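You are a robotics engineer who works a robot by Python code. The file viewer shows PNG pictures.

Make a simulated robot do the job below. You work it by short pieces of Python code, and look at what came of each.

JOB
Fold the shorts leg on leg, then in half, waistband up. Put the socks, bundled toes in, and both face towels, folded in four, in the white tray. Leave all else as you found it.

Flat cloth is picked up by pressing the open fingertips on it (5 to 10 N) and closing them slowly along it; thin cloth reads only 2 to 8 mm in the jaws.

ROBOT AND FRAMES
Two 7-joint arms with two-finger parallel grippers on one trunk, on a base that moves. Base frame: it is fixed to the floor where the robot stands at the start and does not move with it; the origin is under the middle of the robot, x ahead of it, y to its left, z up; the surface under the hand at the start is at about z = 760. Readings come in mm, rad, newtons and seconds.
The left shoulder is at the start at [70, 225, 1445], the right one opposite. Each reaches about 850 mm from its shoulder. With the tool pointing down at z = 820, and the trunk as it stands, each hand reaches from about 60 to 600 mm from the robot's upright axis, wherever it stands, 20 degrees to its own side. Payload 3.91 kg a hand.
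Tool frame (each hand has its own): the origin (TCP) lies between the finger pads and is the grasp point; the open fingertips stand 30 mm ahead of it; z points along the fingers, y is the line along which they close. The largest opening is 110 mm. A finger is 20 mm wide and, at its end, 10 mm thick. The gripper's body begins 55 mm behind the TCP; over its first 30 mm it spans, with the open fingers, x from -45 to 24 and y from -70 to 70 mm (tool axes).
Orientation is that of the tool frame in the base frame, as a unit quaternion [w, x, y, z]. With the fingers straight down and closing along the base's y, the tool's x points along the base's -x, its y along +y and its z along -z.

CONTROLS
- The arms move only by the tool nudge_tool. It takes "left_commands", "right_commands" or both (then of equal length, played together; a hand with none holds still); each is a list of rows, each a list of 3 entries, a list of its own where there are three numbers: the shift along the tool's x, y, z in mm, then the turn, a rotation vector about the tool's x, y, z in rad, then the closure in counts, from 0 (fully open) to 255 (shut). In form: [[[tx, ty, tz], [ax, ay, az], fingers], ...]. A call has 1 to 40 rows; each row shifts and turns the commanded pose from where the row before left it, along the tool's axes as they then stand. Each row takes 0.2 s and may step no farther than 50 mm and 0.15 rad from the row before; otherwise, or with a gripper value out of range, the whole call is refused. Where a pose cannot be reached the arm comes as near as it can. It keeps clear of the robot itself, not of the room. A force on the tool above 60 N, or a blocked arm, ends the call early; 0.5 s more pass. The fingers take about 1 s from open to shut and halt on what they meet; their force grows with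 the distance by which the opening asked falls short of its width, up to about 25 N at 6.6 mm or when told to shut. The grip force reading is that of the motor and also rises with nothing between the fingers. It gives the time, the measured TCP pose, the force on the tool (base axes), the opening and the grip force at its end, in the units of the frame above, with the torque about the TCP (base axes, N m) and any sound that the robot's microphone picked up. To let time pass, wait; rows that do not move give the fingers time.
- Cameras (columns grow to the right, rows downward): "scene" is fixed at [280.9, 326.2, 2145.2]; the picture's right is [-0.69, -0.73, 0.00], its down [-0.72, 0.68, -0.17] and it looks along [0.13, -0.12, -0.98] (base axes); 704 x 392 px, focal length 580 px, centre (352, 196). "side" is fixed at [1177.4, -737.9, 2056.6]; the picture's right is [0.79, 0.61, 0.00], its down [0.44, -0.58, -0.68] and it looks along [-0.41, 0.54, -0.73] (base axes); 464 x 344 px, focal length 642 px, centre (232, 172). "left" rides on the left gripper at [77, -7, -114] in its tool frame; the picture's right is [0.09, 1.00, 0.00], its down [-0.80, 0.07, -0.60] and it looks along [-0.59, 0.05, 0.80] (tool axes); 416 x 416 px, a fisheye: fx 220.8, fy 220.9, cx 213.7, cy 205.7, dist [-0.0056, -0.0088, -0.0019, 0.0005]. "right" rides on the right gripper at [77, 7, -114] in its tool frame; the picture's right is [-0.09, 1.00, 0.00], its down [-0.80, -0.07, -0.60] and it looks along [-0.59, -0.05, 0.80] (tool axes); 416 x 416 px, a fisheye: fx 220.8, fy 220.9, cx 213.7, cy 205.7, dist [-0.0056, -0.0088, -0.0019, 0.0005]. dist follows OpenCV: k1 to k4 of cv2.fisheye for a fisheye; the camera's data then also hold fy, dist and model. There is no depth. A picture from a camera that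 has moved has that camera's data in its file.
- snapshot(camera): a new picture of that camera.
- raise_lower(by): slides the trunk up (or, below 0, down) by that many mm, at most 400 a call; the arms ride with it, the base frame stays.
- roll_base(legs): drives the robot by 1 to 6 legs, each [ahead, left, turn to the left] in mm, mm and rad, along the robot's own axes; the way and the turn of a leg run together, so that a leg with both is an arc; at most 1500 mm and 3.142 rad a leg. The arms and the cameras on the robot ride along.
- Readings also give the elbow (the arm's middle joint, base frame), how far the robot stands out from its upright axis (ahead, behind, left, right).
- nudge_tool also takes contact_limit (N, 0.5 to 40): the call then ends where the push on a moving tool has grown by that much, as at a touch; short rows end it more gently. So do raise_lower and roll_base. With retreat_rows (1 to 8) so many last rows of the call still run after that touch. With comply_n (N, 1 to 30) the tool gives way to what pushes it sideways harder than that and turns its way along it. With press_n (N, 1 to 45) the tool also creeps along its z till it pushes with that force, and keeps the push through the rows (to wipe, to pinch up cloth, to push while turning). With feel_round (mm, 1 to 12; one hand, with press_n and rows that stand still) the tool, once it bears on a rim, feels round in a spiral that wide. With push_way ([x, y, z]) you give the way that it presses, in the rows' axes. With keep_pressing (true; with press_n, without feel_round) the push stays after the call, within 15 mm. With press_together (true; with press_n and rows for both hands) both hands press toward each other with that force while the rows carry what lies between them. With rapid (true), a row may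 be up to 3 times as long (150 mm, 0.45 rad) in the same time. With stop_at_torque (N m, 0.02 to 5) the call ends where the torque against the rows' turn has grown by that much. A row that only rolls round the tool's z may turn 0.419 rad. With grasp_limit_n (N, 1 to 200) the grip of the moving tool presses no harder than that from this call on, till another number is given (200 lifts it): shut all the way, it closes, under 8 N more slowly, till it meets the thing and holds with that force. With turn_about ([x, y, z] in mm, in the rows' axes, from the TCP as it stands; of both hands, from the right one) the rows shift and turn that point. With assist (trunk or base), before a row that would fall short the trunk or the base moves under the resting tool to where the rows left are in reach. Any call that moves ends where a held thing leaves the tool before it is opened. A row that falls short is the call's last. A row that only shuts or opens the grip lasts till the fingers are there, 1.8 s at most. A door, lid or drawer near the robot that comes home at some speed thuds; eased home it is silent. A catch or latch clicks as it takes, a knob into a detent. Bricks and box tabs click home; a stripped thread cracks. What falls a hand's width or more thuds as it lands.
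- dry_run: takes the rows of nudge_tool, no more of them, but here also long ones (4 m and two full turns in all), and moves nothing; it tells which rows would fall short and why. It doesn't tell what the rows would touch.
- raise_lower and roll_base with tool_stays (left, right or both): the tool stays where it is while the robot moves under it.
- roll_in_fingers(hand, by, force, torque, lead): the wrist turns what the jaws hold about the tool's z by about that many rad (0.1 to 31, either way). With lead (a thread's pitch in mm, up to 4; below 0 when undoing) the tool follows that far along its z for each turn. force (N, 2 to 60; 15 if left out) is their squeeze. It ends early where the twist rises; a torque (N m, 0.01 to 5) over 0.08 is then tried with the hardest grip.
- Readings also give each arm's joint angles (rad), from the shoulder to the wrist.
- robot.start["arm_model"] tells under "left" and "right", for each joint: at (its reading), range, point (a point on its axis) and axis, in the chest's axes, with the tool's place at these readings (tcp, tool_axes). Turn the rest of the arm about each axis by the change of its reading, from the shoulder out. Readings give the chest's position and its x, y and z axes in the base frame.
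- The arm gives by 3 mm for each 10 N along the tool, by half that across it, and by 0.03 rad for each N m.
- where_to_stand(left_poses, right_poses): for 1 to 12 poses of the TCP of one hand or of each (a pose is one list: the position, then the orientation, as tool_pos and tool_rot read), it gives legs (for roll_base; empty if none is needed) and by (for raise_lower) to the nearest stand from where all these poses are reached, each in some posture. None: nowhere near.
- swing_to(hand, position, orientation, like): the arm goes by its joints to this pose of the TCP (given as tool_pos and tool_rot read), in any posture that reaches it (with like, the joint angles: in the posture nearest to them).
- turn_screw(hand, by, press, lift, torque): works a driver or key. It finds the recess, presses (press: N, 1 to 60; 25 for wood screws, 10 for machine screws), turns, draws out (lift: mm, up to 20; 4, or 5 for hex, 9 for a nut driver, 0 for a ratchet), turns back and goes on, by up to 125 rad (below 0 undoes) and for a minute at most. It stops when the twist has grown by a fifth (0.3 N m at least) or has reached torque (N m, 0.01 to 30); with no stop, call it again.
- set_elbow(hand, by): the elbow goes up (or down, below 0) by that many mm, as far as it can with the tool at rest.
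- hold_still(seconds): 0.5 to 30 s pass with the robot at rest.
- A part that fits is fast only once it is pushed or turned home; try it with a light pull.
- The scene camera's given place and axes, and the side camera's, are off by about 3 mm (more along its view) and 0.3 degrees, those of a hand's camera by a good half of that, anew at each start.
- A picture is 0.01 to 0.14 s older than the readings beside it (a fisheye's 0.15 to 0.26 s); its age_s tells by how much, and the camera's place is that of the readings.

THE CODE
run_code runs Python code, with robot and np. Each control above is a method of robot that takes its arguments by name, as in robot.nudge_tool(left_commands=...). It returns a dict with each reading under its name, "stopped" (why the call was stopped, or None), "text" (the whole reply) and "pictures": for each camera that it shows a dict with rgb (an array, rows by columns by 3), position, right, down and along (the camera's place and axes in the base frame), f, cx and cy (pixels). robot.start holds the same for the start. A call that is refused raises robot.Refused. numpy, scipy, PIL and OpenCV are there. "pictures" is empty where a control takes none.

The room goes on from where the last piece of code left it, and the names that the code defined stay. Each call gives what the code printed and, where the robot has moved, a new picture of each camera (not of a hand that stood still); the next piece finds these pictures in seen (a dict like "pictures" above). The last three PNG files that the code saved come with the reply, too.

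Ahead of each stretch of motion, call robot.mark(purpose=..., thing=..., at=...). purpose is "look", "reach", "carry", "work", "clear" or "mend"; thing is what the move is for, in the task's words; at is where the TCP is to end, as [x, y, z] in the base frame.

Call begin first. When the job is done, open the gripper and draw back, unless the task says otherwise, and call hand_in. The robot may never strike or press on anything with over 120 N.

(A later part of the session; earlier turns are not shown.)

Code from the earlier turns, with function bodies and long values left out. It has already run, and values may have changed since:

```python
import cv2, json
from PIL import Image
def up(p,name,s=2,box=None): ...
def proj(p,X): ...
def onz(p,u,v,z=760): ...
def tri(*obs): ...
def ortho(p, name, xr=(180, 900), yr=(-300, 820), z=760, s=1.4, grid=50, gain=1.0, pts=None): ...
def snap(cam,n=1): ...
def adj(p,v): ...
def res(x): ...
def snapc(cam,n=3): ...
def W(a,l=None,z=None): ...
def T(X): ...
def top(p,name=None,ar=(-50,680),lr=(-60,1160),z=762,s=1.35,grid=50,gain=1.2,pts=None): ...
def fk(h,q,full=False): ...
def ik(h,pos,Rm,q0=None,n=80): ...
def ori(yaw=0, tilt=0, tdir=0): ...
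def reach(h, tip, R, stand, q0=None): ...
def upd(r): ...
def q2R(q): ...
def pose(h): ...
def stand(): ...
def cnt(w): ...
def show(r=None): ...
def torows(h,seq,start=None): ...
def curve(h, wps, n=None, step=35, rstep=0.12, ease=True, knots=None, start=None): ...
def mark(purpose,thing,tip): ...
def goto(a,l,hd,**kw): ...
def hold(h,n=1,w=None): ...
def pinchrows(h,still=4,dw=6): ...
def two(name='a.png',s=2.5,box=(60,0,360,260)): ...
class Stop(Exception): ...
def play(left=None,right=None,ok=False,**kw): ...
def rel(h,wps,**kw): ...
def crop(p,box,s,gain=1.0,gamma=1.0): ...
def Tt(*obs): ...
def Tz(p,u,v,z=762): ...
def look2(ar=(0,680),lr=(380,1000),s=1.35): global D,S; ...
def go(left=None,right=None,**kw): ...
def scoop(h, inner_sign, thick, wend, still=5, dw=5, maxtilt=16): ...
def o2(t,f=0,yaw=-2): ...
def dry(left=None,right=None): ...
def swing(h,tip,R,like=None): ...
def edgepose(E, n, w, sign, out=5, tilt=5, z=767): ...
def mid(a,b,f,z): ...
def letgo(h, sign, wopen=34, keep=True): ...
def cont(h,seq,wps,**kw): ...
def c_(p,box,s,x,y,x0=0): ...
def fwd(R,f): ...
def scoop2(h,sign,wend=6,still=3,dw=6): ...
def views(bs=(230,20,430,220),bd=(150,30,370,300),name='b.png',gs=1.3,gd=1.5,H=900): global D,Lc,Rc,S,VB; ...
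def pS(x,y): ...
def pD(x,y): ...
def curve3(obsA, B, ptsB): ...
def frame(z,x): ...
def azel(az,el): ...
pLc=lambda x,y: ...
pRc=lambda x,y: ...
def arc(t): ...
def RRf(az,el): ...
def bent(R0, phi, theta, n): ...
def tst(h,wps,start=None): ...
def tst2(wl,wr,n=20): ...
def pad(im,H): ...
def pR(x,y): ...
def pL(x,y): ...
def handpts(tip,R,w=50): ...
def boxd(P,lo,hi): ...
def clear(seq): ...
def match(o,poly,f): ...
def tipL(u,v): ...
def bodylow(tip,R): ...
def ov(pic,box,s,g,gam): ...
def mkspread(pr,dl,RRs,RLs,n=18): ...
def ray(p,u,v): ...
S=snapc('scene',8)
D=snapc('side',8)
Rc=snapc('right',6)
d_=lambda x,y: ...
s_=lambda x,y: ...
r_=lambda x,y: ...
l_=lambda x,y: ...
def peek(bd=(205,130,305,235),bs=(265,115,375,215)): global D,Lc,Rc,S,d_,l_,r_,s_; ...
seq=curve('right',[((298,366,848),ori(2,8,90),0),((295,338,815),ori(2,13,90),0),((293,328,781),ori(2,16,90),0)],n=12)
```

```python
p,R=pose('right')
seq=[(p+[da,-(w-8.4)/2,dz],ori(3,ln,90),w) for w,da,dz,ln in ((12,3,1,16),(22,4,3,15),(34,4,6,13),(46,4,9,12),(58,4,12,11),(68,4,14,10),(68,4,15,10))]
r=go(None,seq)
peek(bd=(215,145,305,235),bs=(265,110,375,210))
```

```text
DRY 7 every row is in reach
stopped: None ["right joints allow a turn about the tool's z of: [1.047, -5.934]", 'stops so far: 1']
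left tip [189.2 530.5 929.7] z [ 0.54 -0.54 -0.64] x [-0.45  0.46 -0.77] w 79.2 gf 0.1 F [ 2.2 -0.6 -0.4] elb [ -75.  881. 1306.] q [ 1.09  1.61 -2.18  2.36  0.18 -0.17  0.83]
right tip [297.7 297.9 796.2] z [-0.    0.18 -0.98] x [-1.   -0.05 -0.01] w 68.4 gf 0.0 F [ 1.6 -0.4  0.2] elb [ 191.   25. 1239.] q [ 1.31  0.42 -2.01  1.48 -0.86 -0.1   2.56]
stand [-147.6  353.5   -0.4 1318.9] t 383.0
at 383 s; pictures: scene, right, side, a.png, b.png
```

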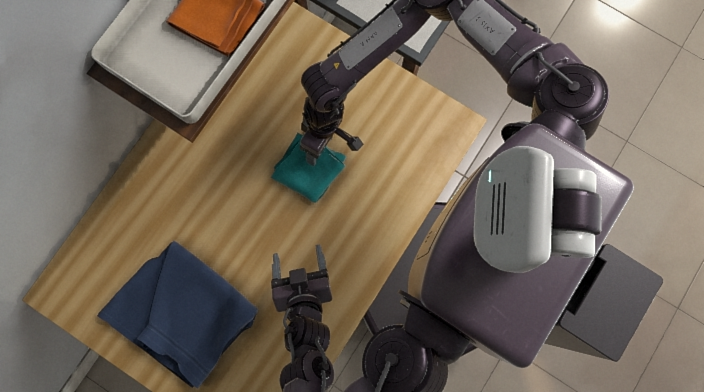

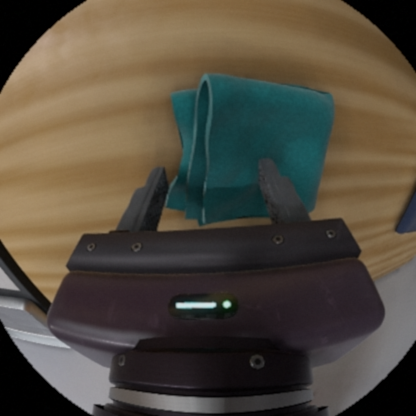

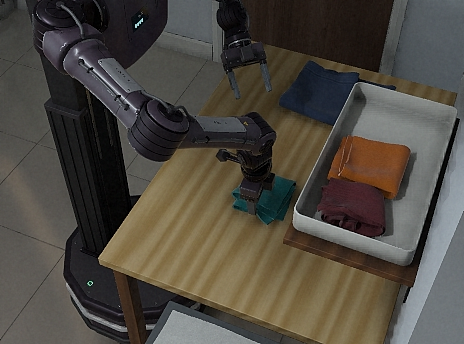

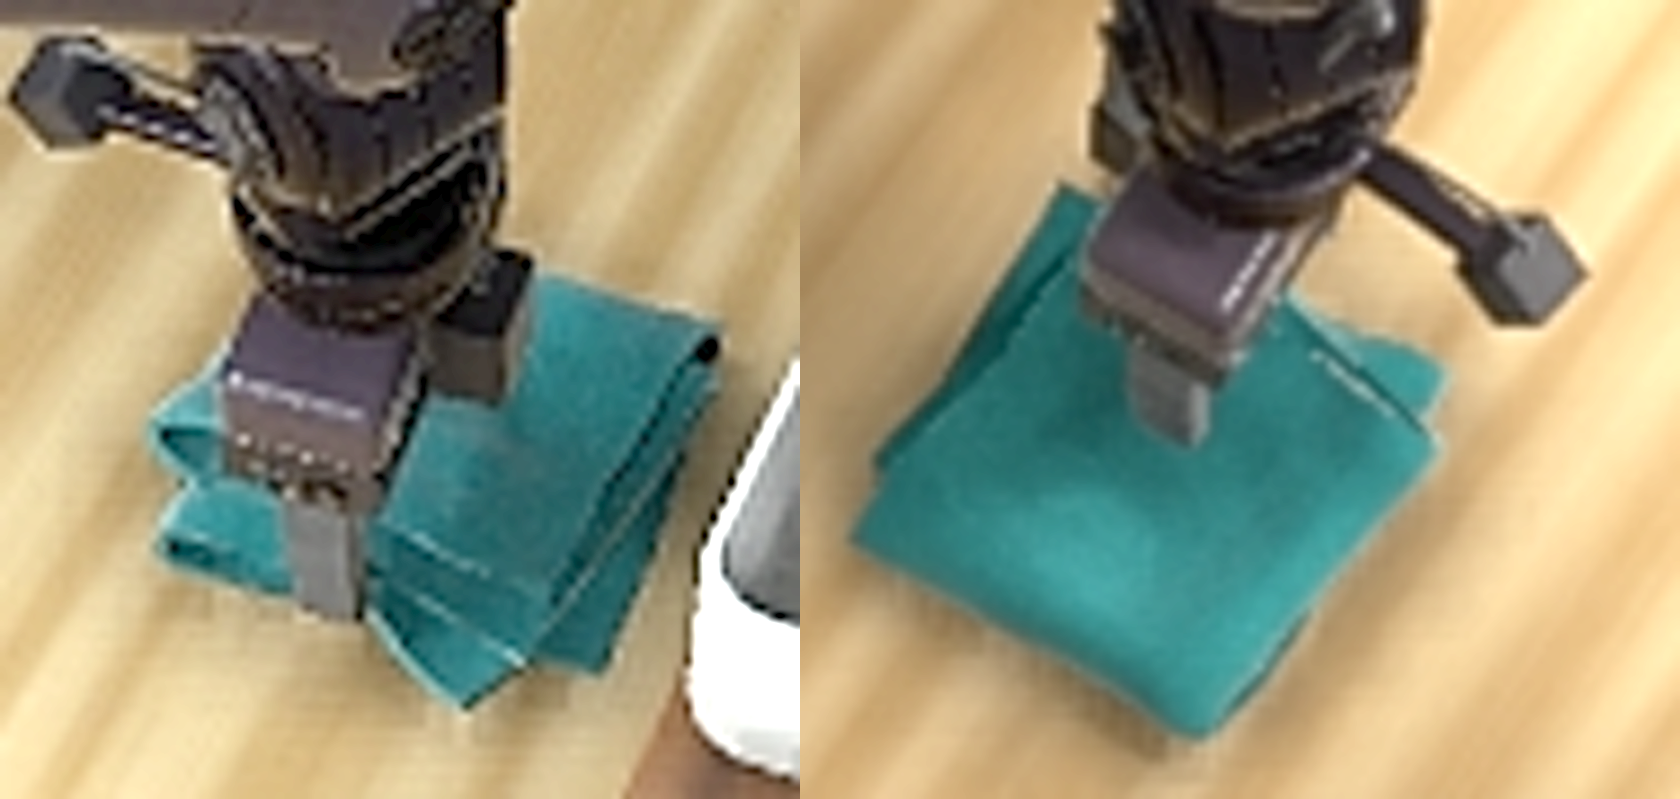

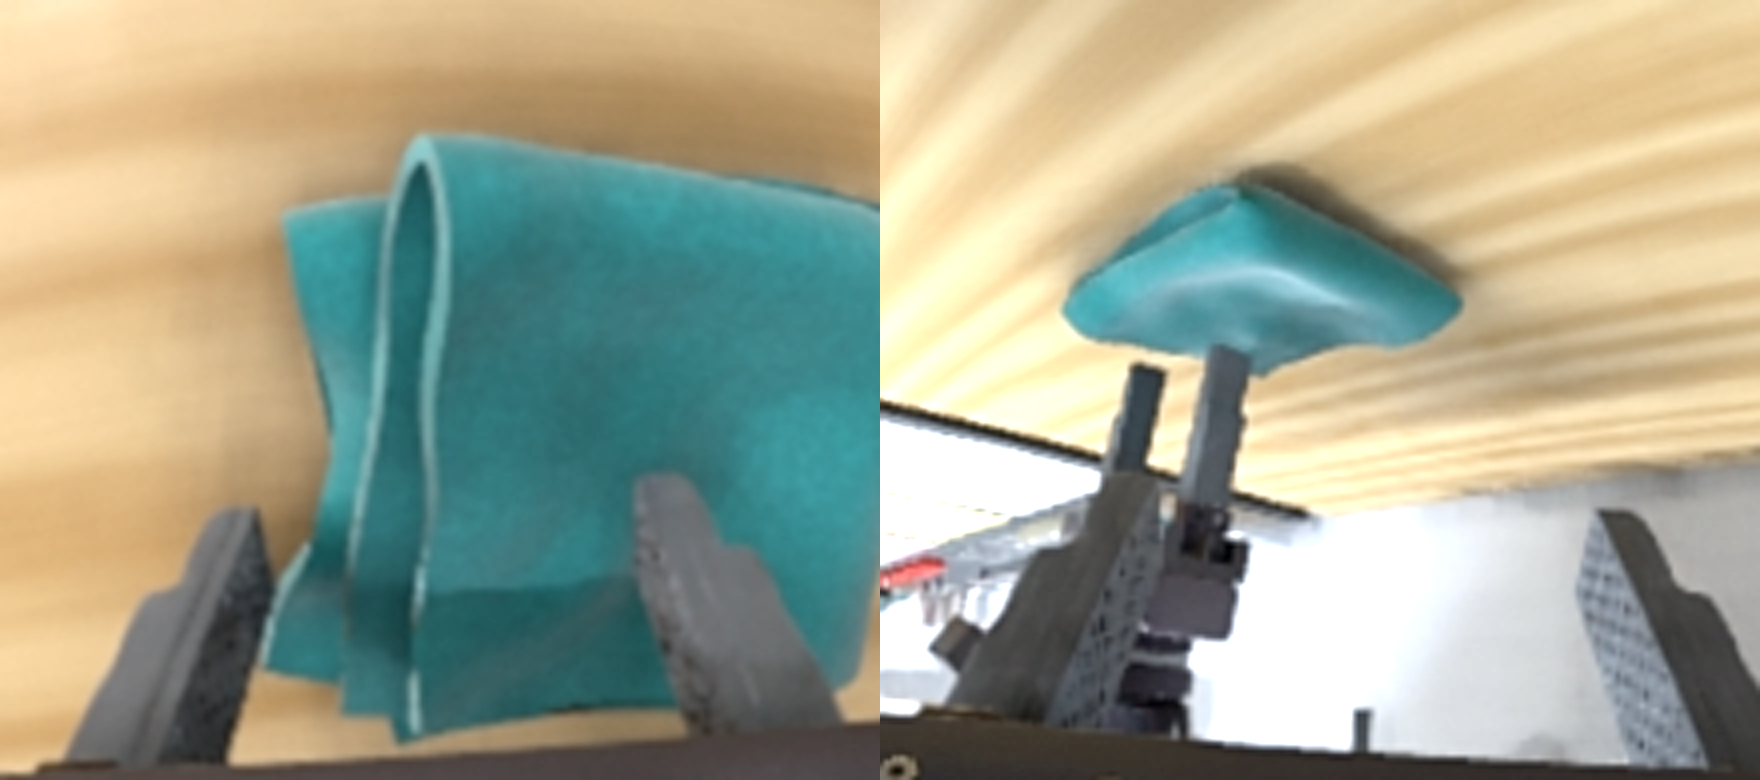

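```python
print('c2',Tt(d_(465,708),r_(262,668)))
print('c3',Tt(d_(525,665),r_(342,712)))
print('c4',Tt(d_(545,605),r_(415,730)))
print('D',Tt(d_(603,672),r_(398,742),s_(1062,185)))
print('A low',Tt(d_(160,548),r_(285,215),s_(1445,370)))
print('A up',Tt(d_(152,430),r_(422,138),s_(1440,450)))
print('C out',Tt(d_(718,330),s_(853,540),l_(1460,303)))
print('B',Tt(s_(1205,738),l_(1238,188)))
Image.fromarray(np.hstack([top(Rc,None,ar=(200,400),lr=(240,440),z=772,s=4,grid=20,gain=1.6),top(S,None,ar=(200,400),lr=(240,440),z=772,s=4,grid=20,gain=1.6)])).save('a.png')
```

```text
c2 (array([342. , 254.8, 766.5]), [1.1, 1.1])
c3 (array([353.6, 272.1, 772.5]), [1.4, 1.4])
c4 (array([353.5, 288. , 782.5]), [1.9, 1.9])
D (array([372.4, 285.2, 764.1]), [1.2, 1.7, 0.9])
A low (array([239.4, 272. , 769.2]), [1.0, 1.8, 1.2])
A up (array([225.5, 296.6, 789. ]), [0.3, 1.1, 0.8])
C out (array([360.4, 413. , 774.9]), [0.7, 0.7, 0.8])
B (array([236.6, 405.4, 775. ]), [0.9, 0.9])
at 383 s; pictures: a.png
```

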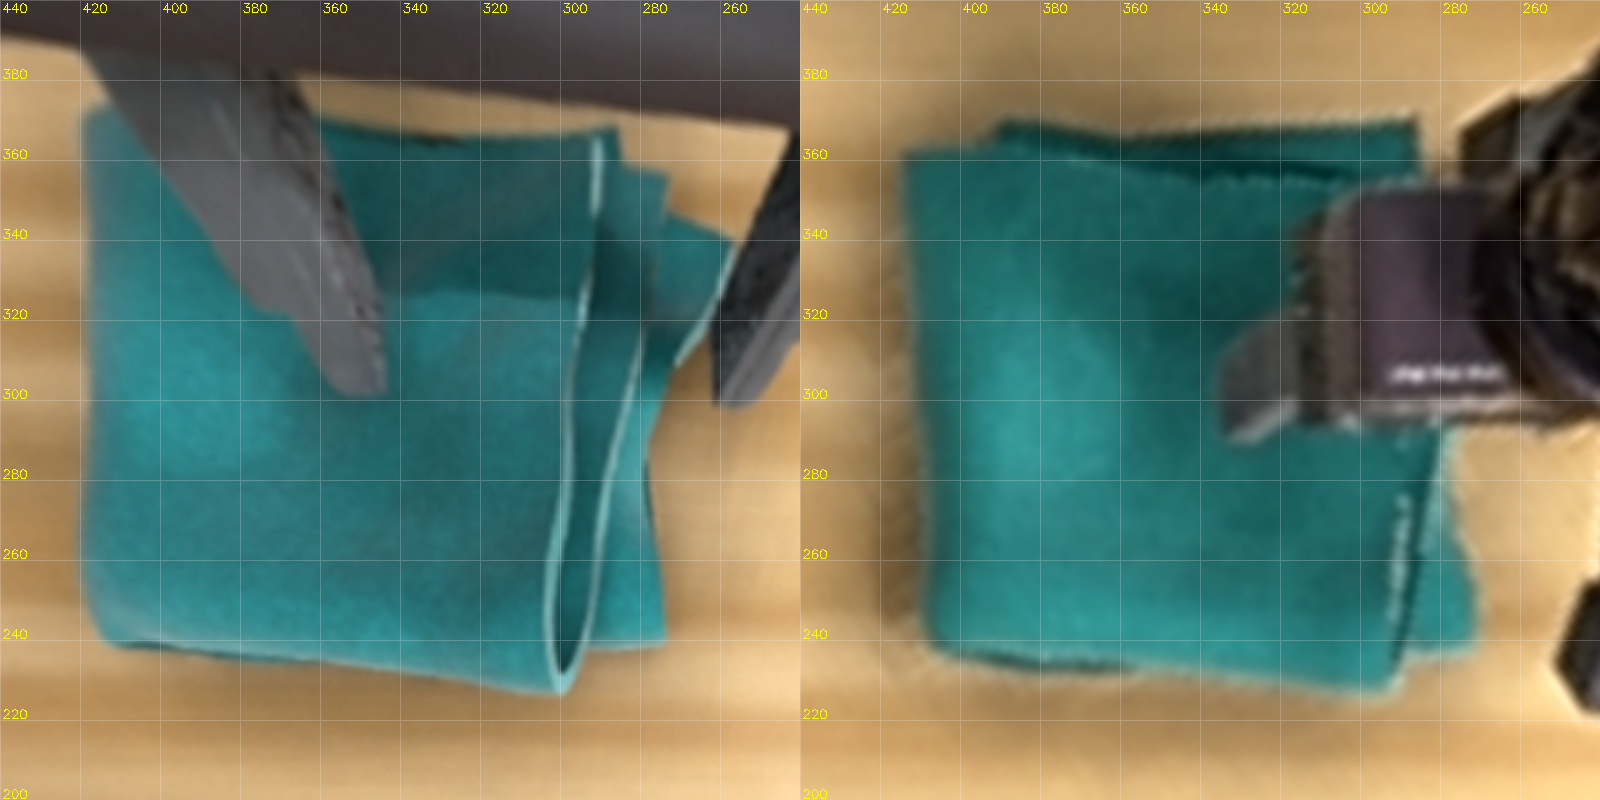

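```python
h4=[(415,730),(417,660),(422,590),(430,500),(428,400),(440,300),(440,220),(425,140)]
h3=[(342,712),(347,620),(355,540),(370,470),(380,400),(386,280),(400,180)]
for pt in ((520,597),(480,578),(440,555),(385,530)): print('L4',match(d_(*pt),h4,r_))
for pt in ((490,645),(440,617),(400,595),(368,580)): print('L3',match(d_(*pt),h3,r_))
Image.fromarray(np.hstack([crop(D,(240,185,300,232),16,2.3,0.7),crop(Rc,(160,150,240,232),9.17,1.9,0.75)[:752]])).save('a.png')
```

```text
L4 (array([343.2, 291.8, 774.7]), 0.0)
L4 (array([330.3, 293.2, 775.5]), 0.0)
L4 (array([317.2, 294.3, 778.2]), 0.0)
L4 (array([299.2, 296.6, 778.4]), 0.1)
L3 (array([340.6, 275.6, 769.9]), 0.1)
L3 (array([323.9, 278.3, 771.2]), 0.0)
L3 (array([310.5, 280.6, 772.1]), 0.1)
L3 (array([299. , 284.5, 769. ]), 0.0)
at 383 s; pictures: a.png
```

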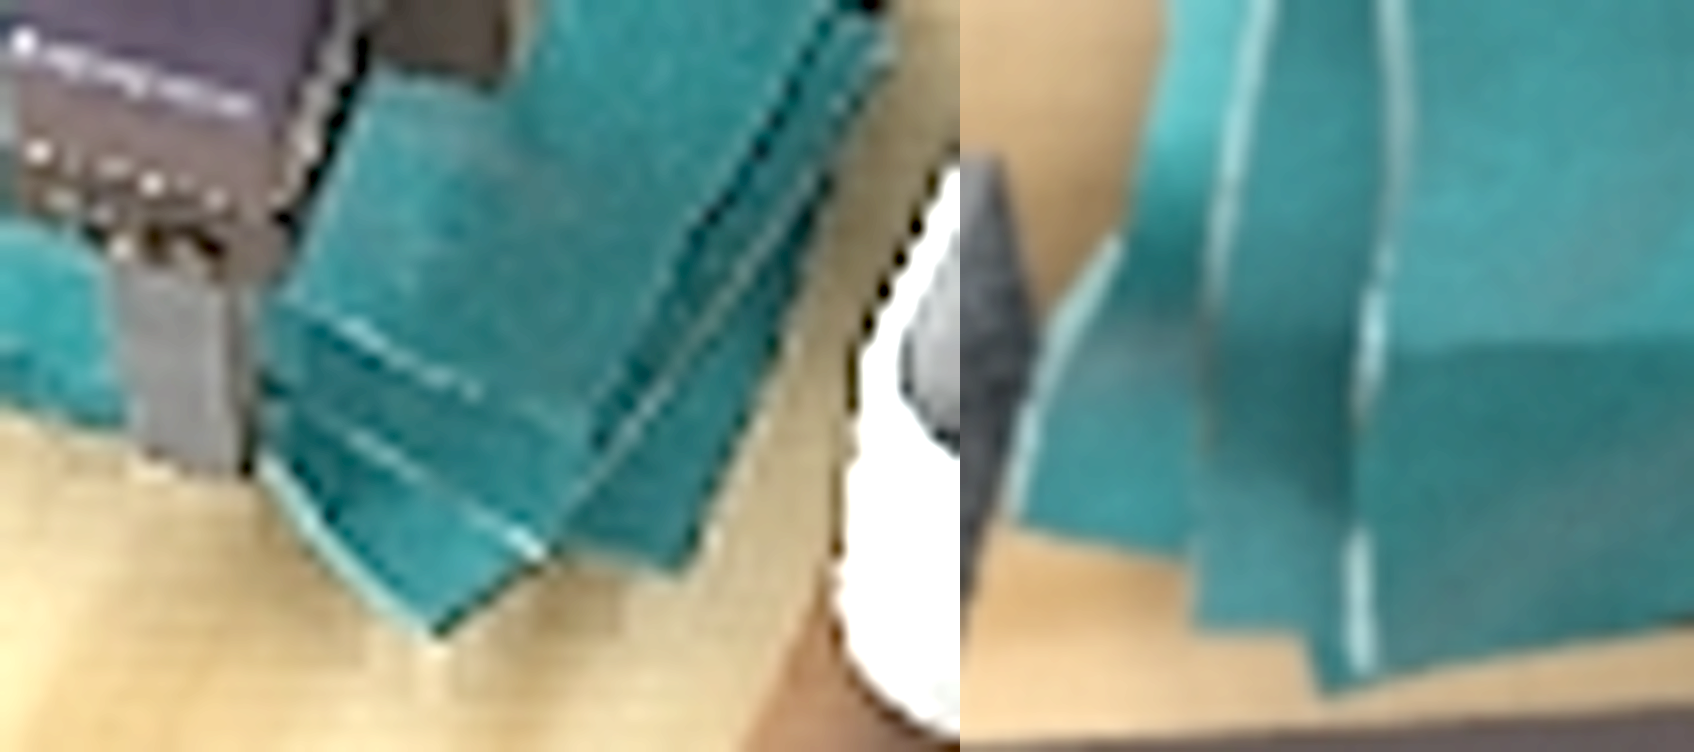

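```python
import time,inspect
print(pose('left'),pose('right'))
```

```text
(array([189.182 , 530.5241, 929.669 ]), Rotation.from_matrix(array([[-0.4514,  0.709 ,  0.5417],
                            [ 0.4551,  0.7052, -0.5437],
                            [-0.7675,  0.0011, -0.641 ]]))) (array([297.7376, 297.8631, 796.1805]), Rotation.from_matrix(array([[-0.9987, -0.0513, -0.0011],
                            [-0.0507,  0.9827,  0.1783],
                            [-0.0081,  0.1781, -0.984 ]])))
at 383 s; pictures: none, as the robot has not moved
```

```python
S=snapc('scene',6); D=snapc('side',6); Rc=snapc('right',4); Lc=snapc('left',4)
Image.fromarray(np.hstack([cv2.resize(np.clip(S['rgb']*1.3,0,255).astype(np.uint8),None,fx=1.75,fy=1.75,interpolation=cv2.INTER_CUBIC)[:686], cv2.resize(np.clip(D['rgb']*1.7,0,255).astype(np.uint8),None,fx=2,fy=2,interpolation=cv2.INTER_CUBIC)[:686]])).save('c.png')
peek()
```

```text
at 383 s; pictures: a.png, b.png
```

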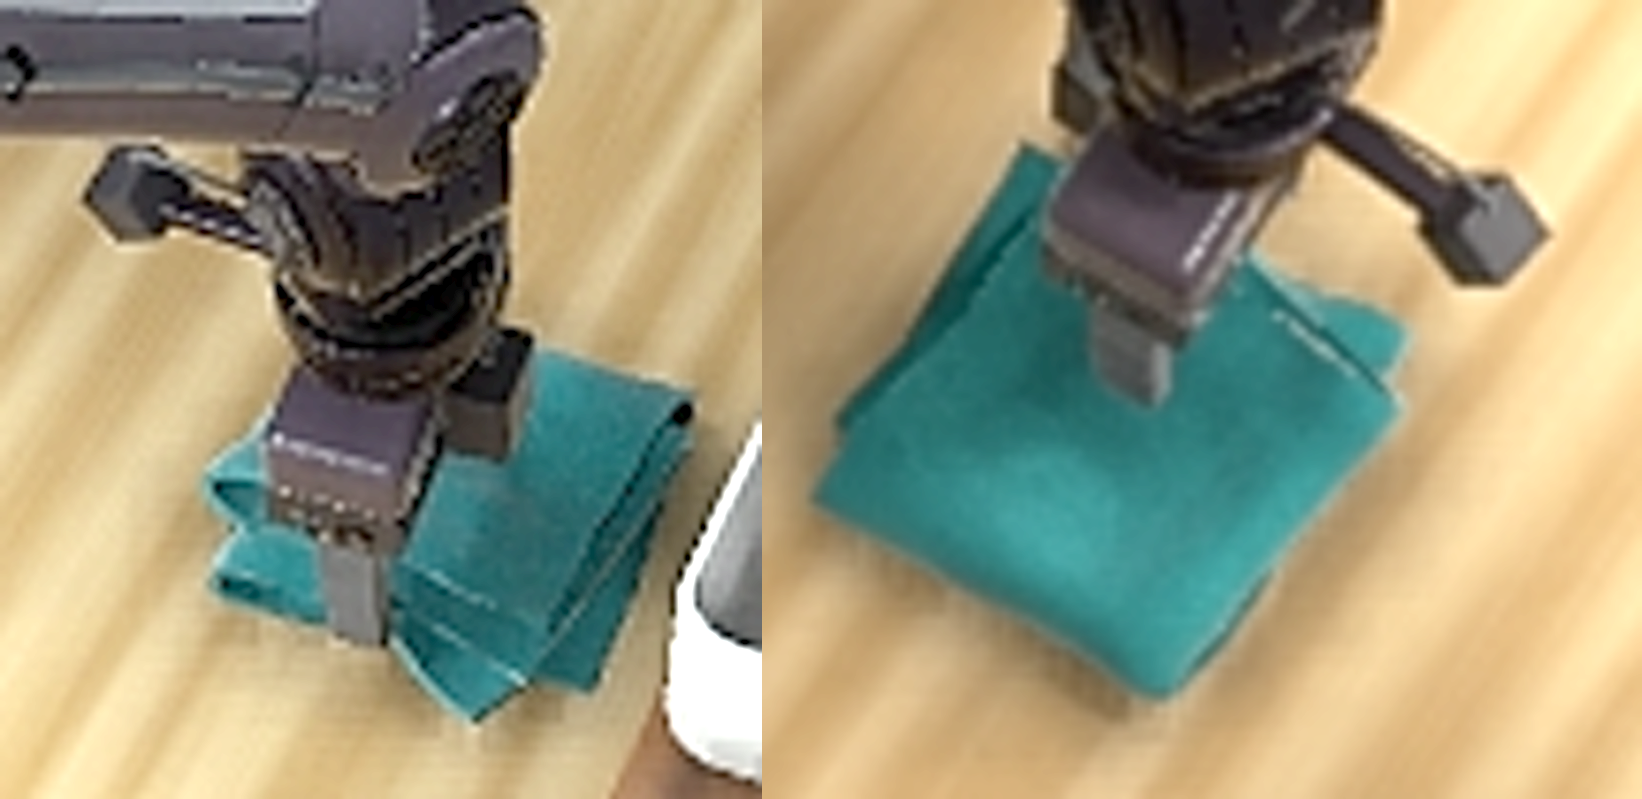

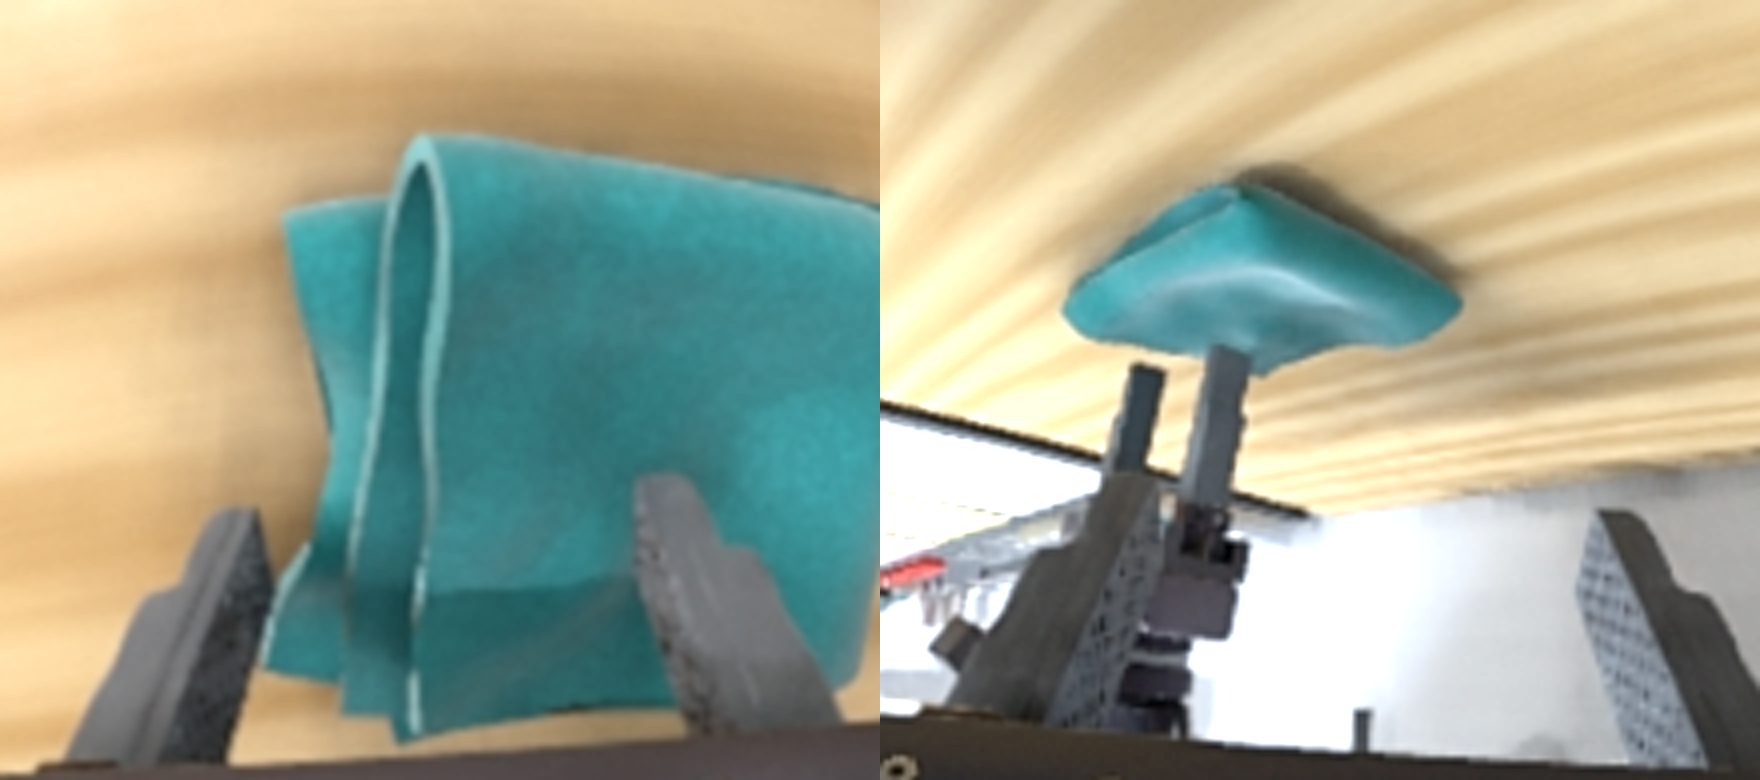

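```python
A=cv2.resize(np.clip(S['rgb']*1.3,0,255).astype(np.uint8),None,fx=2,fy=2,interpolation=cv2.INTER_CUBIC)
Image.fromarray(A).save('a.png')
B=cv2.resize(np.clip(D['rgb']*1.7,0,255).astype(np.uint8),None,fx=3,fy=3,interpolation=cv2.INTER_CUBIC)
Image.fromarray(B).save('b.png')
```

```text
at 383 s; pictures: a.png, b.png
```

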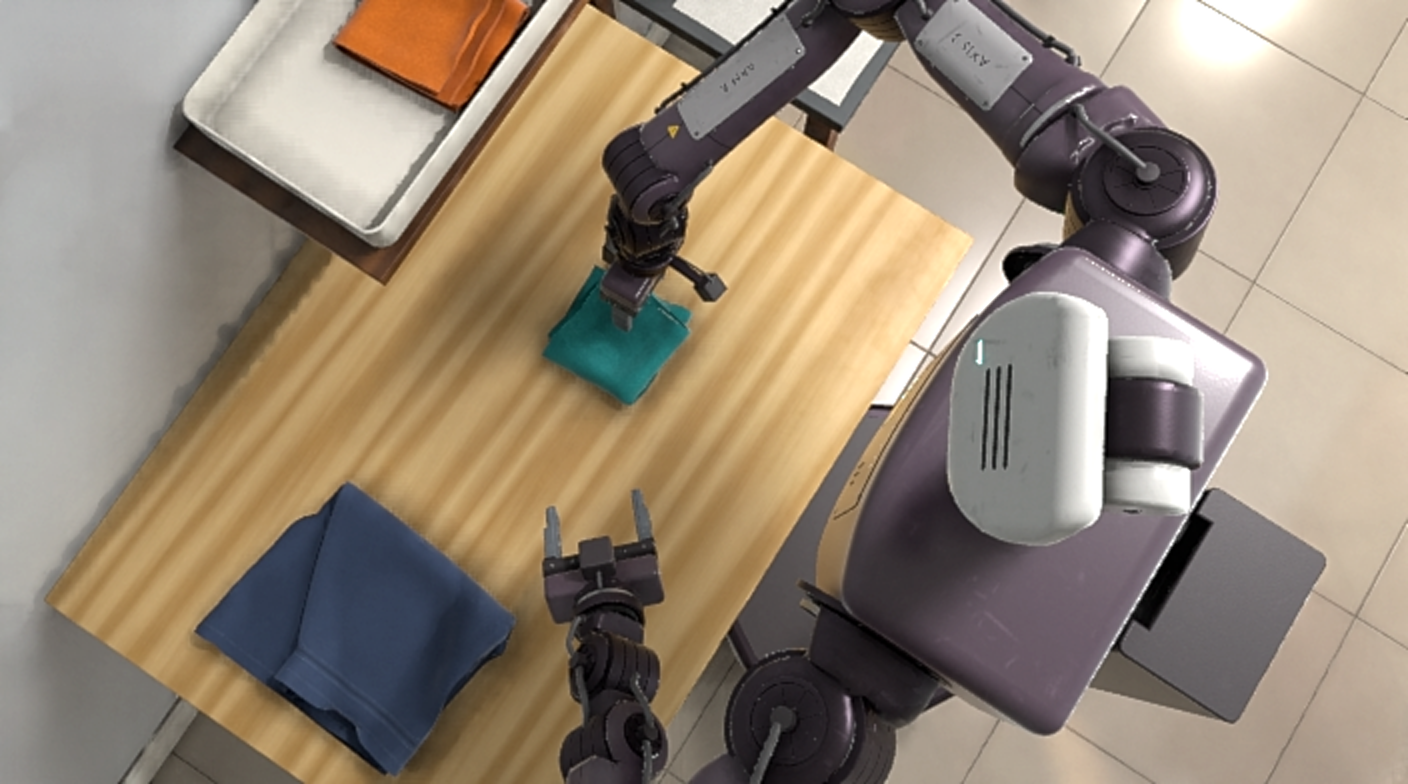

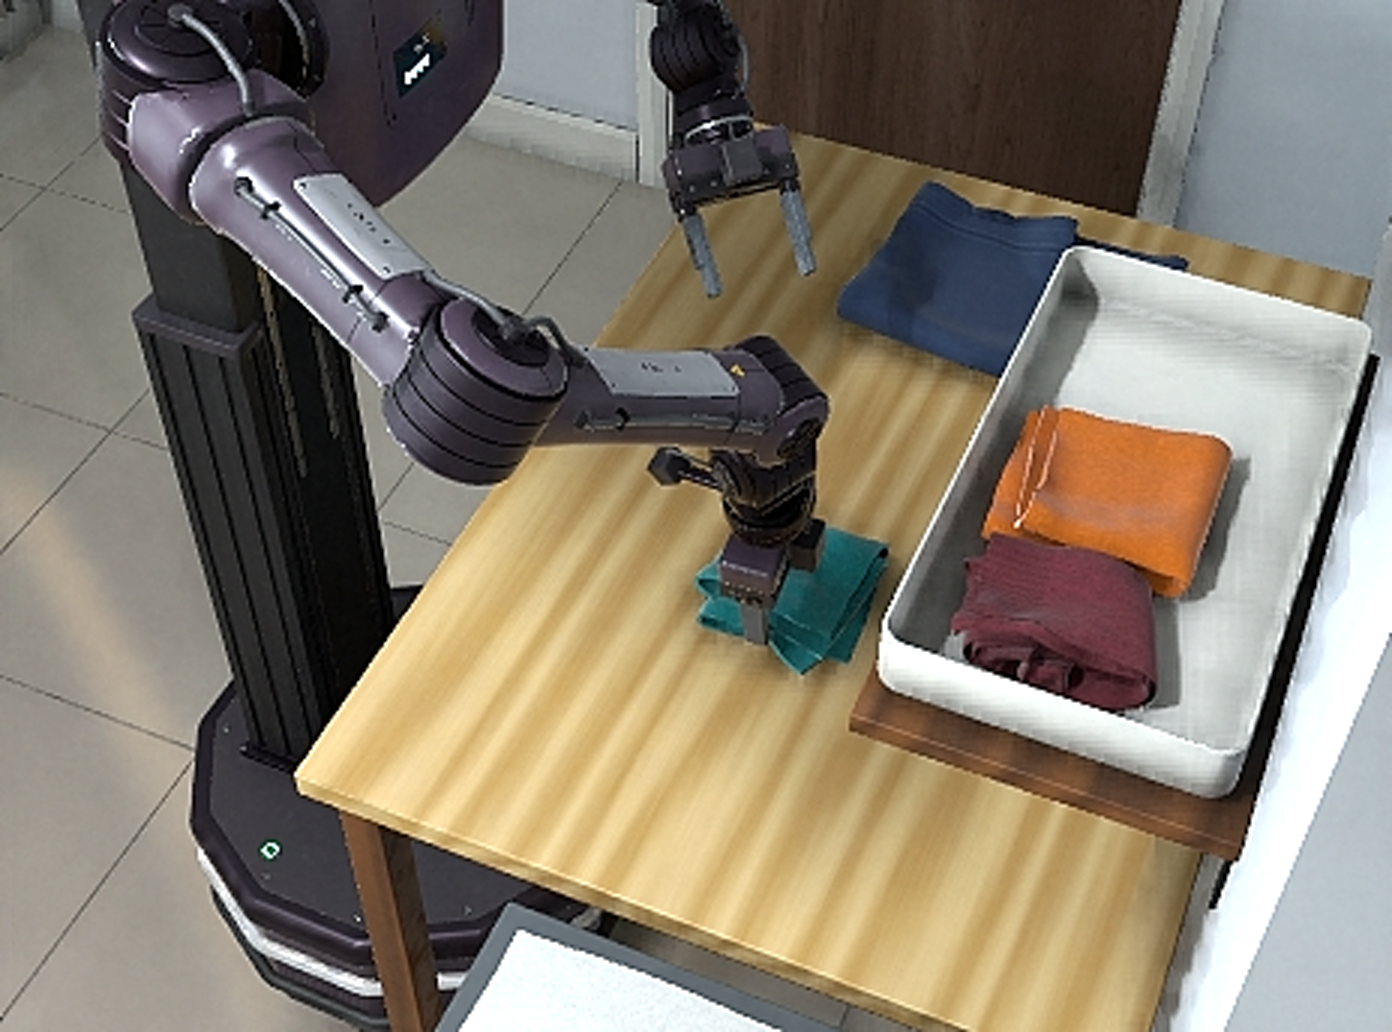

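```python
D=snapc('side',16); S=snapc('scene',12); Rc=snapc('right',8)
bd=(226,180,276,230); sd=16
a=crop(D,bd,sd,2.2,0.75); b=crop(Rc,(150,60,240,235),4.57,1.7,0.85); bs=(315,138,355,178); c=crop(S,bs,20,1.6,.8)
h=min(a.shape[0],b.shape[0],c.shape[0]); print(a.shape,b.shape,c.shape)
Image.fromarray(np.hstack([a[:h],b[:h],c[:h]])).save('a.png')
```

```text
(800, 800, 3) (800, 411, 3) (800, 800, 3)
at 383 s; pictures: none, as the robot has not moved
```

View a.png

```text
The path a.png is not an absolute path, it should start with `/`. Maybe you meant /a.png?
```

```python
import os
print(os.getcwd())
Image.fromarray(np.hstack([a[:h],b[:h],c[:h]])).resize((1810,720)).save('b.png')
```

```text
/workdir/runs/start0
at 383 s; pictures: b.png
```

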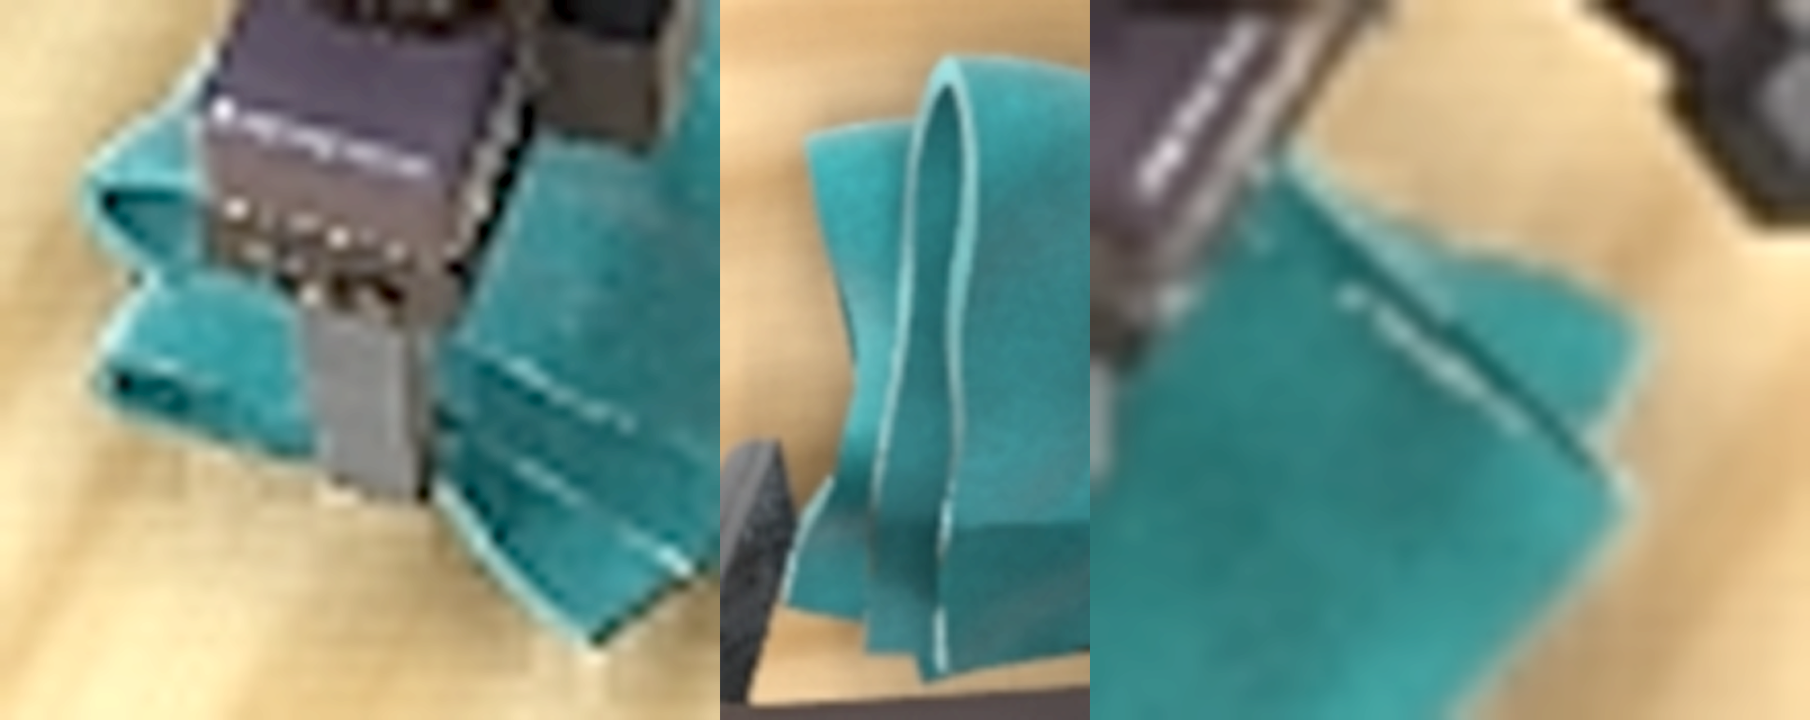

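```python
fd=lambda x,y:c_(D,bd,14.4,x,y); fr=lambda x,y:c_(Rc,(150,60),4.113,x,y,720); fs=lambda x,y:c_(S,bs,18,x,y,1090)
th=[(950,62),(968,100),(973,150),(968,220),(955,280),(953,330),(958,400),(955,480),(945,540),(939,600),(941,665)]
lh=[(940,65),(920,110),(911,170),(908,250),(900,330),(890,400),(878,480),(874,540),(870,600),(865,650)]
print('top',[match(fd(*q),th,fr) for q in[(110,180),(150,182),(190,185),(450,345),(520,370),(620,415)]])
print('low',[match(fd(*q),lh,fr) for q in[(110,235),(150,262),(200,275),(250,285),(290,305),(450,440),(530,470),(670,555)]])
print('topS',[match(fs(*q),th,fr) for q in[(1520,425),(1440,370),(1350,295)]])
print('lowS',[match(fs(*q),lh,fr) for q in[(1590,470),(1450,335),(1300,190)]])
print([tuple(Tz(*fr(*q),z)) for q,z in zip(th,[790,796,797,793,787,782,779,777,776,776,778])])
```

```text
top [(array([228.9, 298. , 792.3]), 0.0), (array([236.1, 299.6, 793.3]), 0.0), (array([244.1, 298.9, 797. ]), 0.0), (array([296.1, 296.8, 779.4]), 0.0), (array([310.2, 295.1, 780.9]), 0.0), (array([331. , 291. , 783.1]), 0.0)]
low [(array([229.7, 296.2, 779.4]), 0.0), (array([239.3, 292.5, 780.3]), 0.0), (array([250. , 290.4, 784. ]), 0.0), (array([260.4, 288.7, 787.9]), 0.0), (array([268.7, 287.4, 787.7]), 0.0), (array([302. , 282.6, 771.3]), 0.0), (array([318.8, 278.9, 775.3]), 0.0), (array([347.4, 274.6, 770.4]), 0.0)]
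topS [(array([240.8, 297.6, 805.9]), 0.0), (array([254.5, 296.5, 801.7]), 0.0), (array([270.2, 294.2, 800.5]), 0.0)]
lowS [(array([232.6, 293.9, 785. ]), 0.0), (array([258.1, 289.1, 787.4]), 0.1), (array([285.7, 283.7, 788.9]), 0.0)]
[(np.float64(226.7), np.float64(297.4), np.float64(790.0)), (np.float64(232.7), np.float64(299.0), np.float64(796.0)), (np.float64(240.8), np.float64(299.3), np.float64(797.0)), (np.float64(253.1), np.float64(298.6), np.float64(793.0)), (np.float64(265.1), np.float64(296.8), np.float64(787.0)), (np.float64(276.1), np.float64(296.7), np.float64(782.0)), (np.float64(291.6), np.float64(297.3), np.float64(779.0)), (np.float64(310.3), np.float64(296.0), np.float64(777.0)), (np.float64(325.1), np.float64(293.2), np.float64(776.0)), (np.float64(340.7), np.float64(290.9), np.float64(776.0)), (np.float64(358.0), np.float64(289.9), np.float64(778.0))]
at 383 s; pictures: none, as the robot has not moved
```

```python
def lowpose(P,R,w): return (np.array(P,float)+R.as_matrix()[:,1]*w/2,R,w)
Rk=ori(-6,60,84); print(Rk.as_matrix().round(2))
pre=lowpose((330,268,786),Rk,30)
seq=curve('right',[((316,286,804),ori(-2,35,87),48),pre],n=10)
print(clear(seq)); print(dry(right=seq+[lowpose((334,312,780),Rk,30)]))
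mark('mend','teal face towel',pre[0])
r=go(right=seq)
peek()
```

```text
[[-0.99  0.05  0.09]
 [ 0.1   0.5   0.86]
 [ 0.    0.87 -0.5 ]]
[(109, 27), (108, 27), (108, 26), (110, 25), (115, 24), (124, 22), (135, 21), (147, 19), (160, 18), (166, 17)]
every row is in reach
DRY 10 every row is in reach
stopped: None ["right joints allow a turn about the tool's z of: [1.745, -5.76]", 'stops so far: 1']
left tip [189.2 530.  929.8] z [ 0.54 -0.54 -0.64] x [-0.45  0.46 -0.77] w 79.2 gf 0.0 F [ 1.4 -0.9 -0.3] elb [ -75.  881. 1306.] q [ 1.09  1.61 -2.18  2.36  0.18 -0.17  0.83]
right tip [330.2 274.6 799.3] z [ 0.09  0.86 -0.5 ] x [-0.99  0.11  0.  ] w 29.4 gf 0.0 F [ 1.8  1.2 -0.3] elb [ 105.  -56. 1173.] q [ 0.92  0.73 -1.8   1.22 -0.17  0.65  2.27]
stand [-147.6  353.5   -0.4 1319.1] t 385.8
at 386 s; pictures: scene, right, side, a.png, b.png
```

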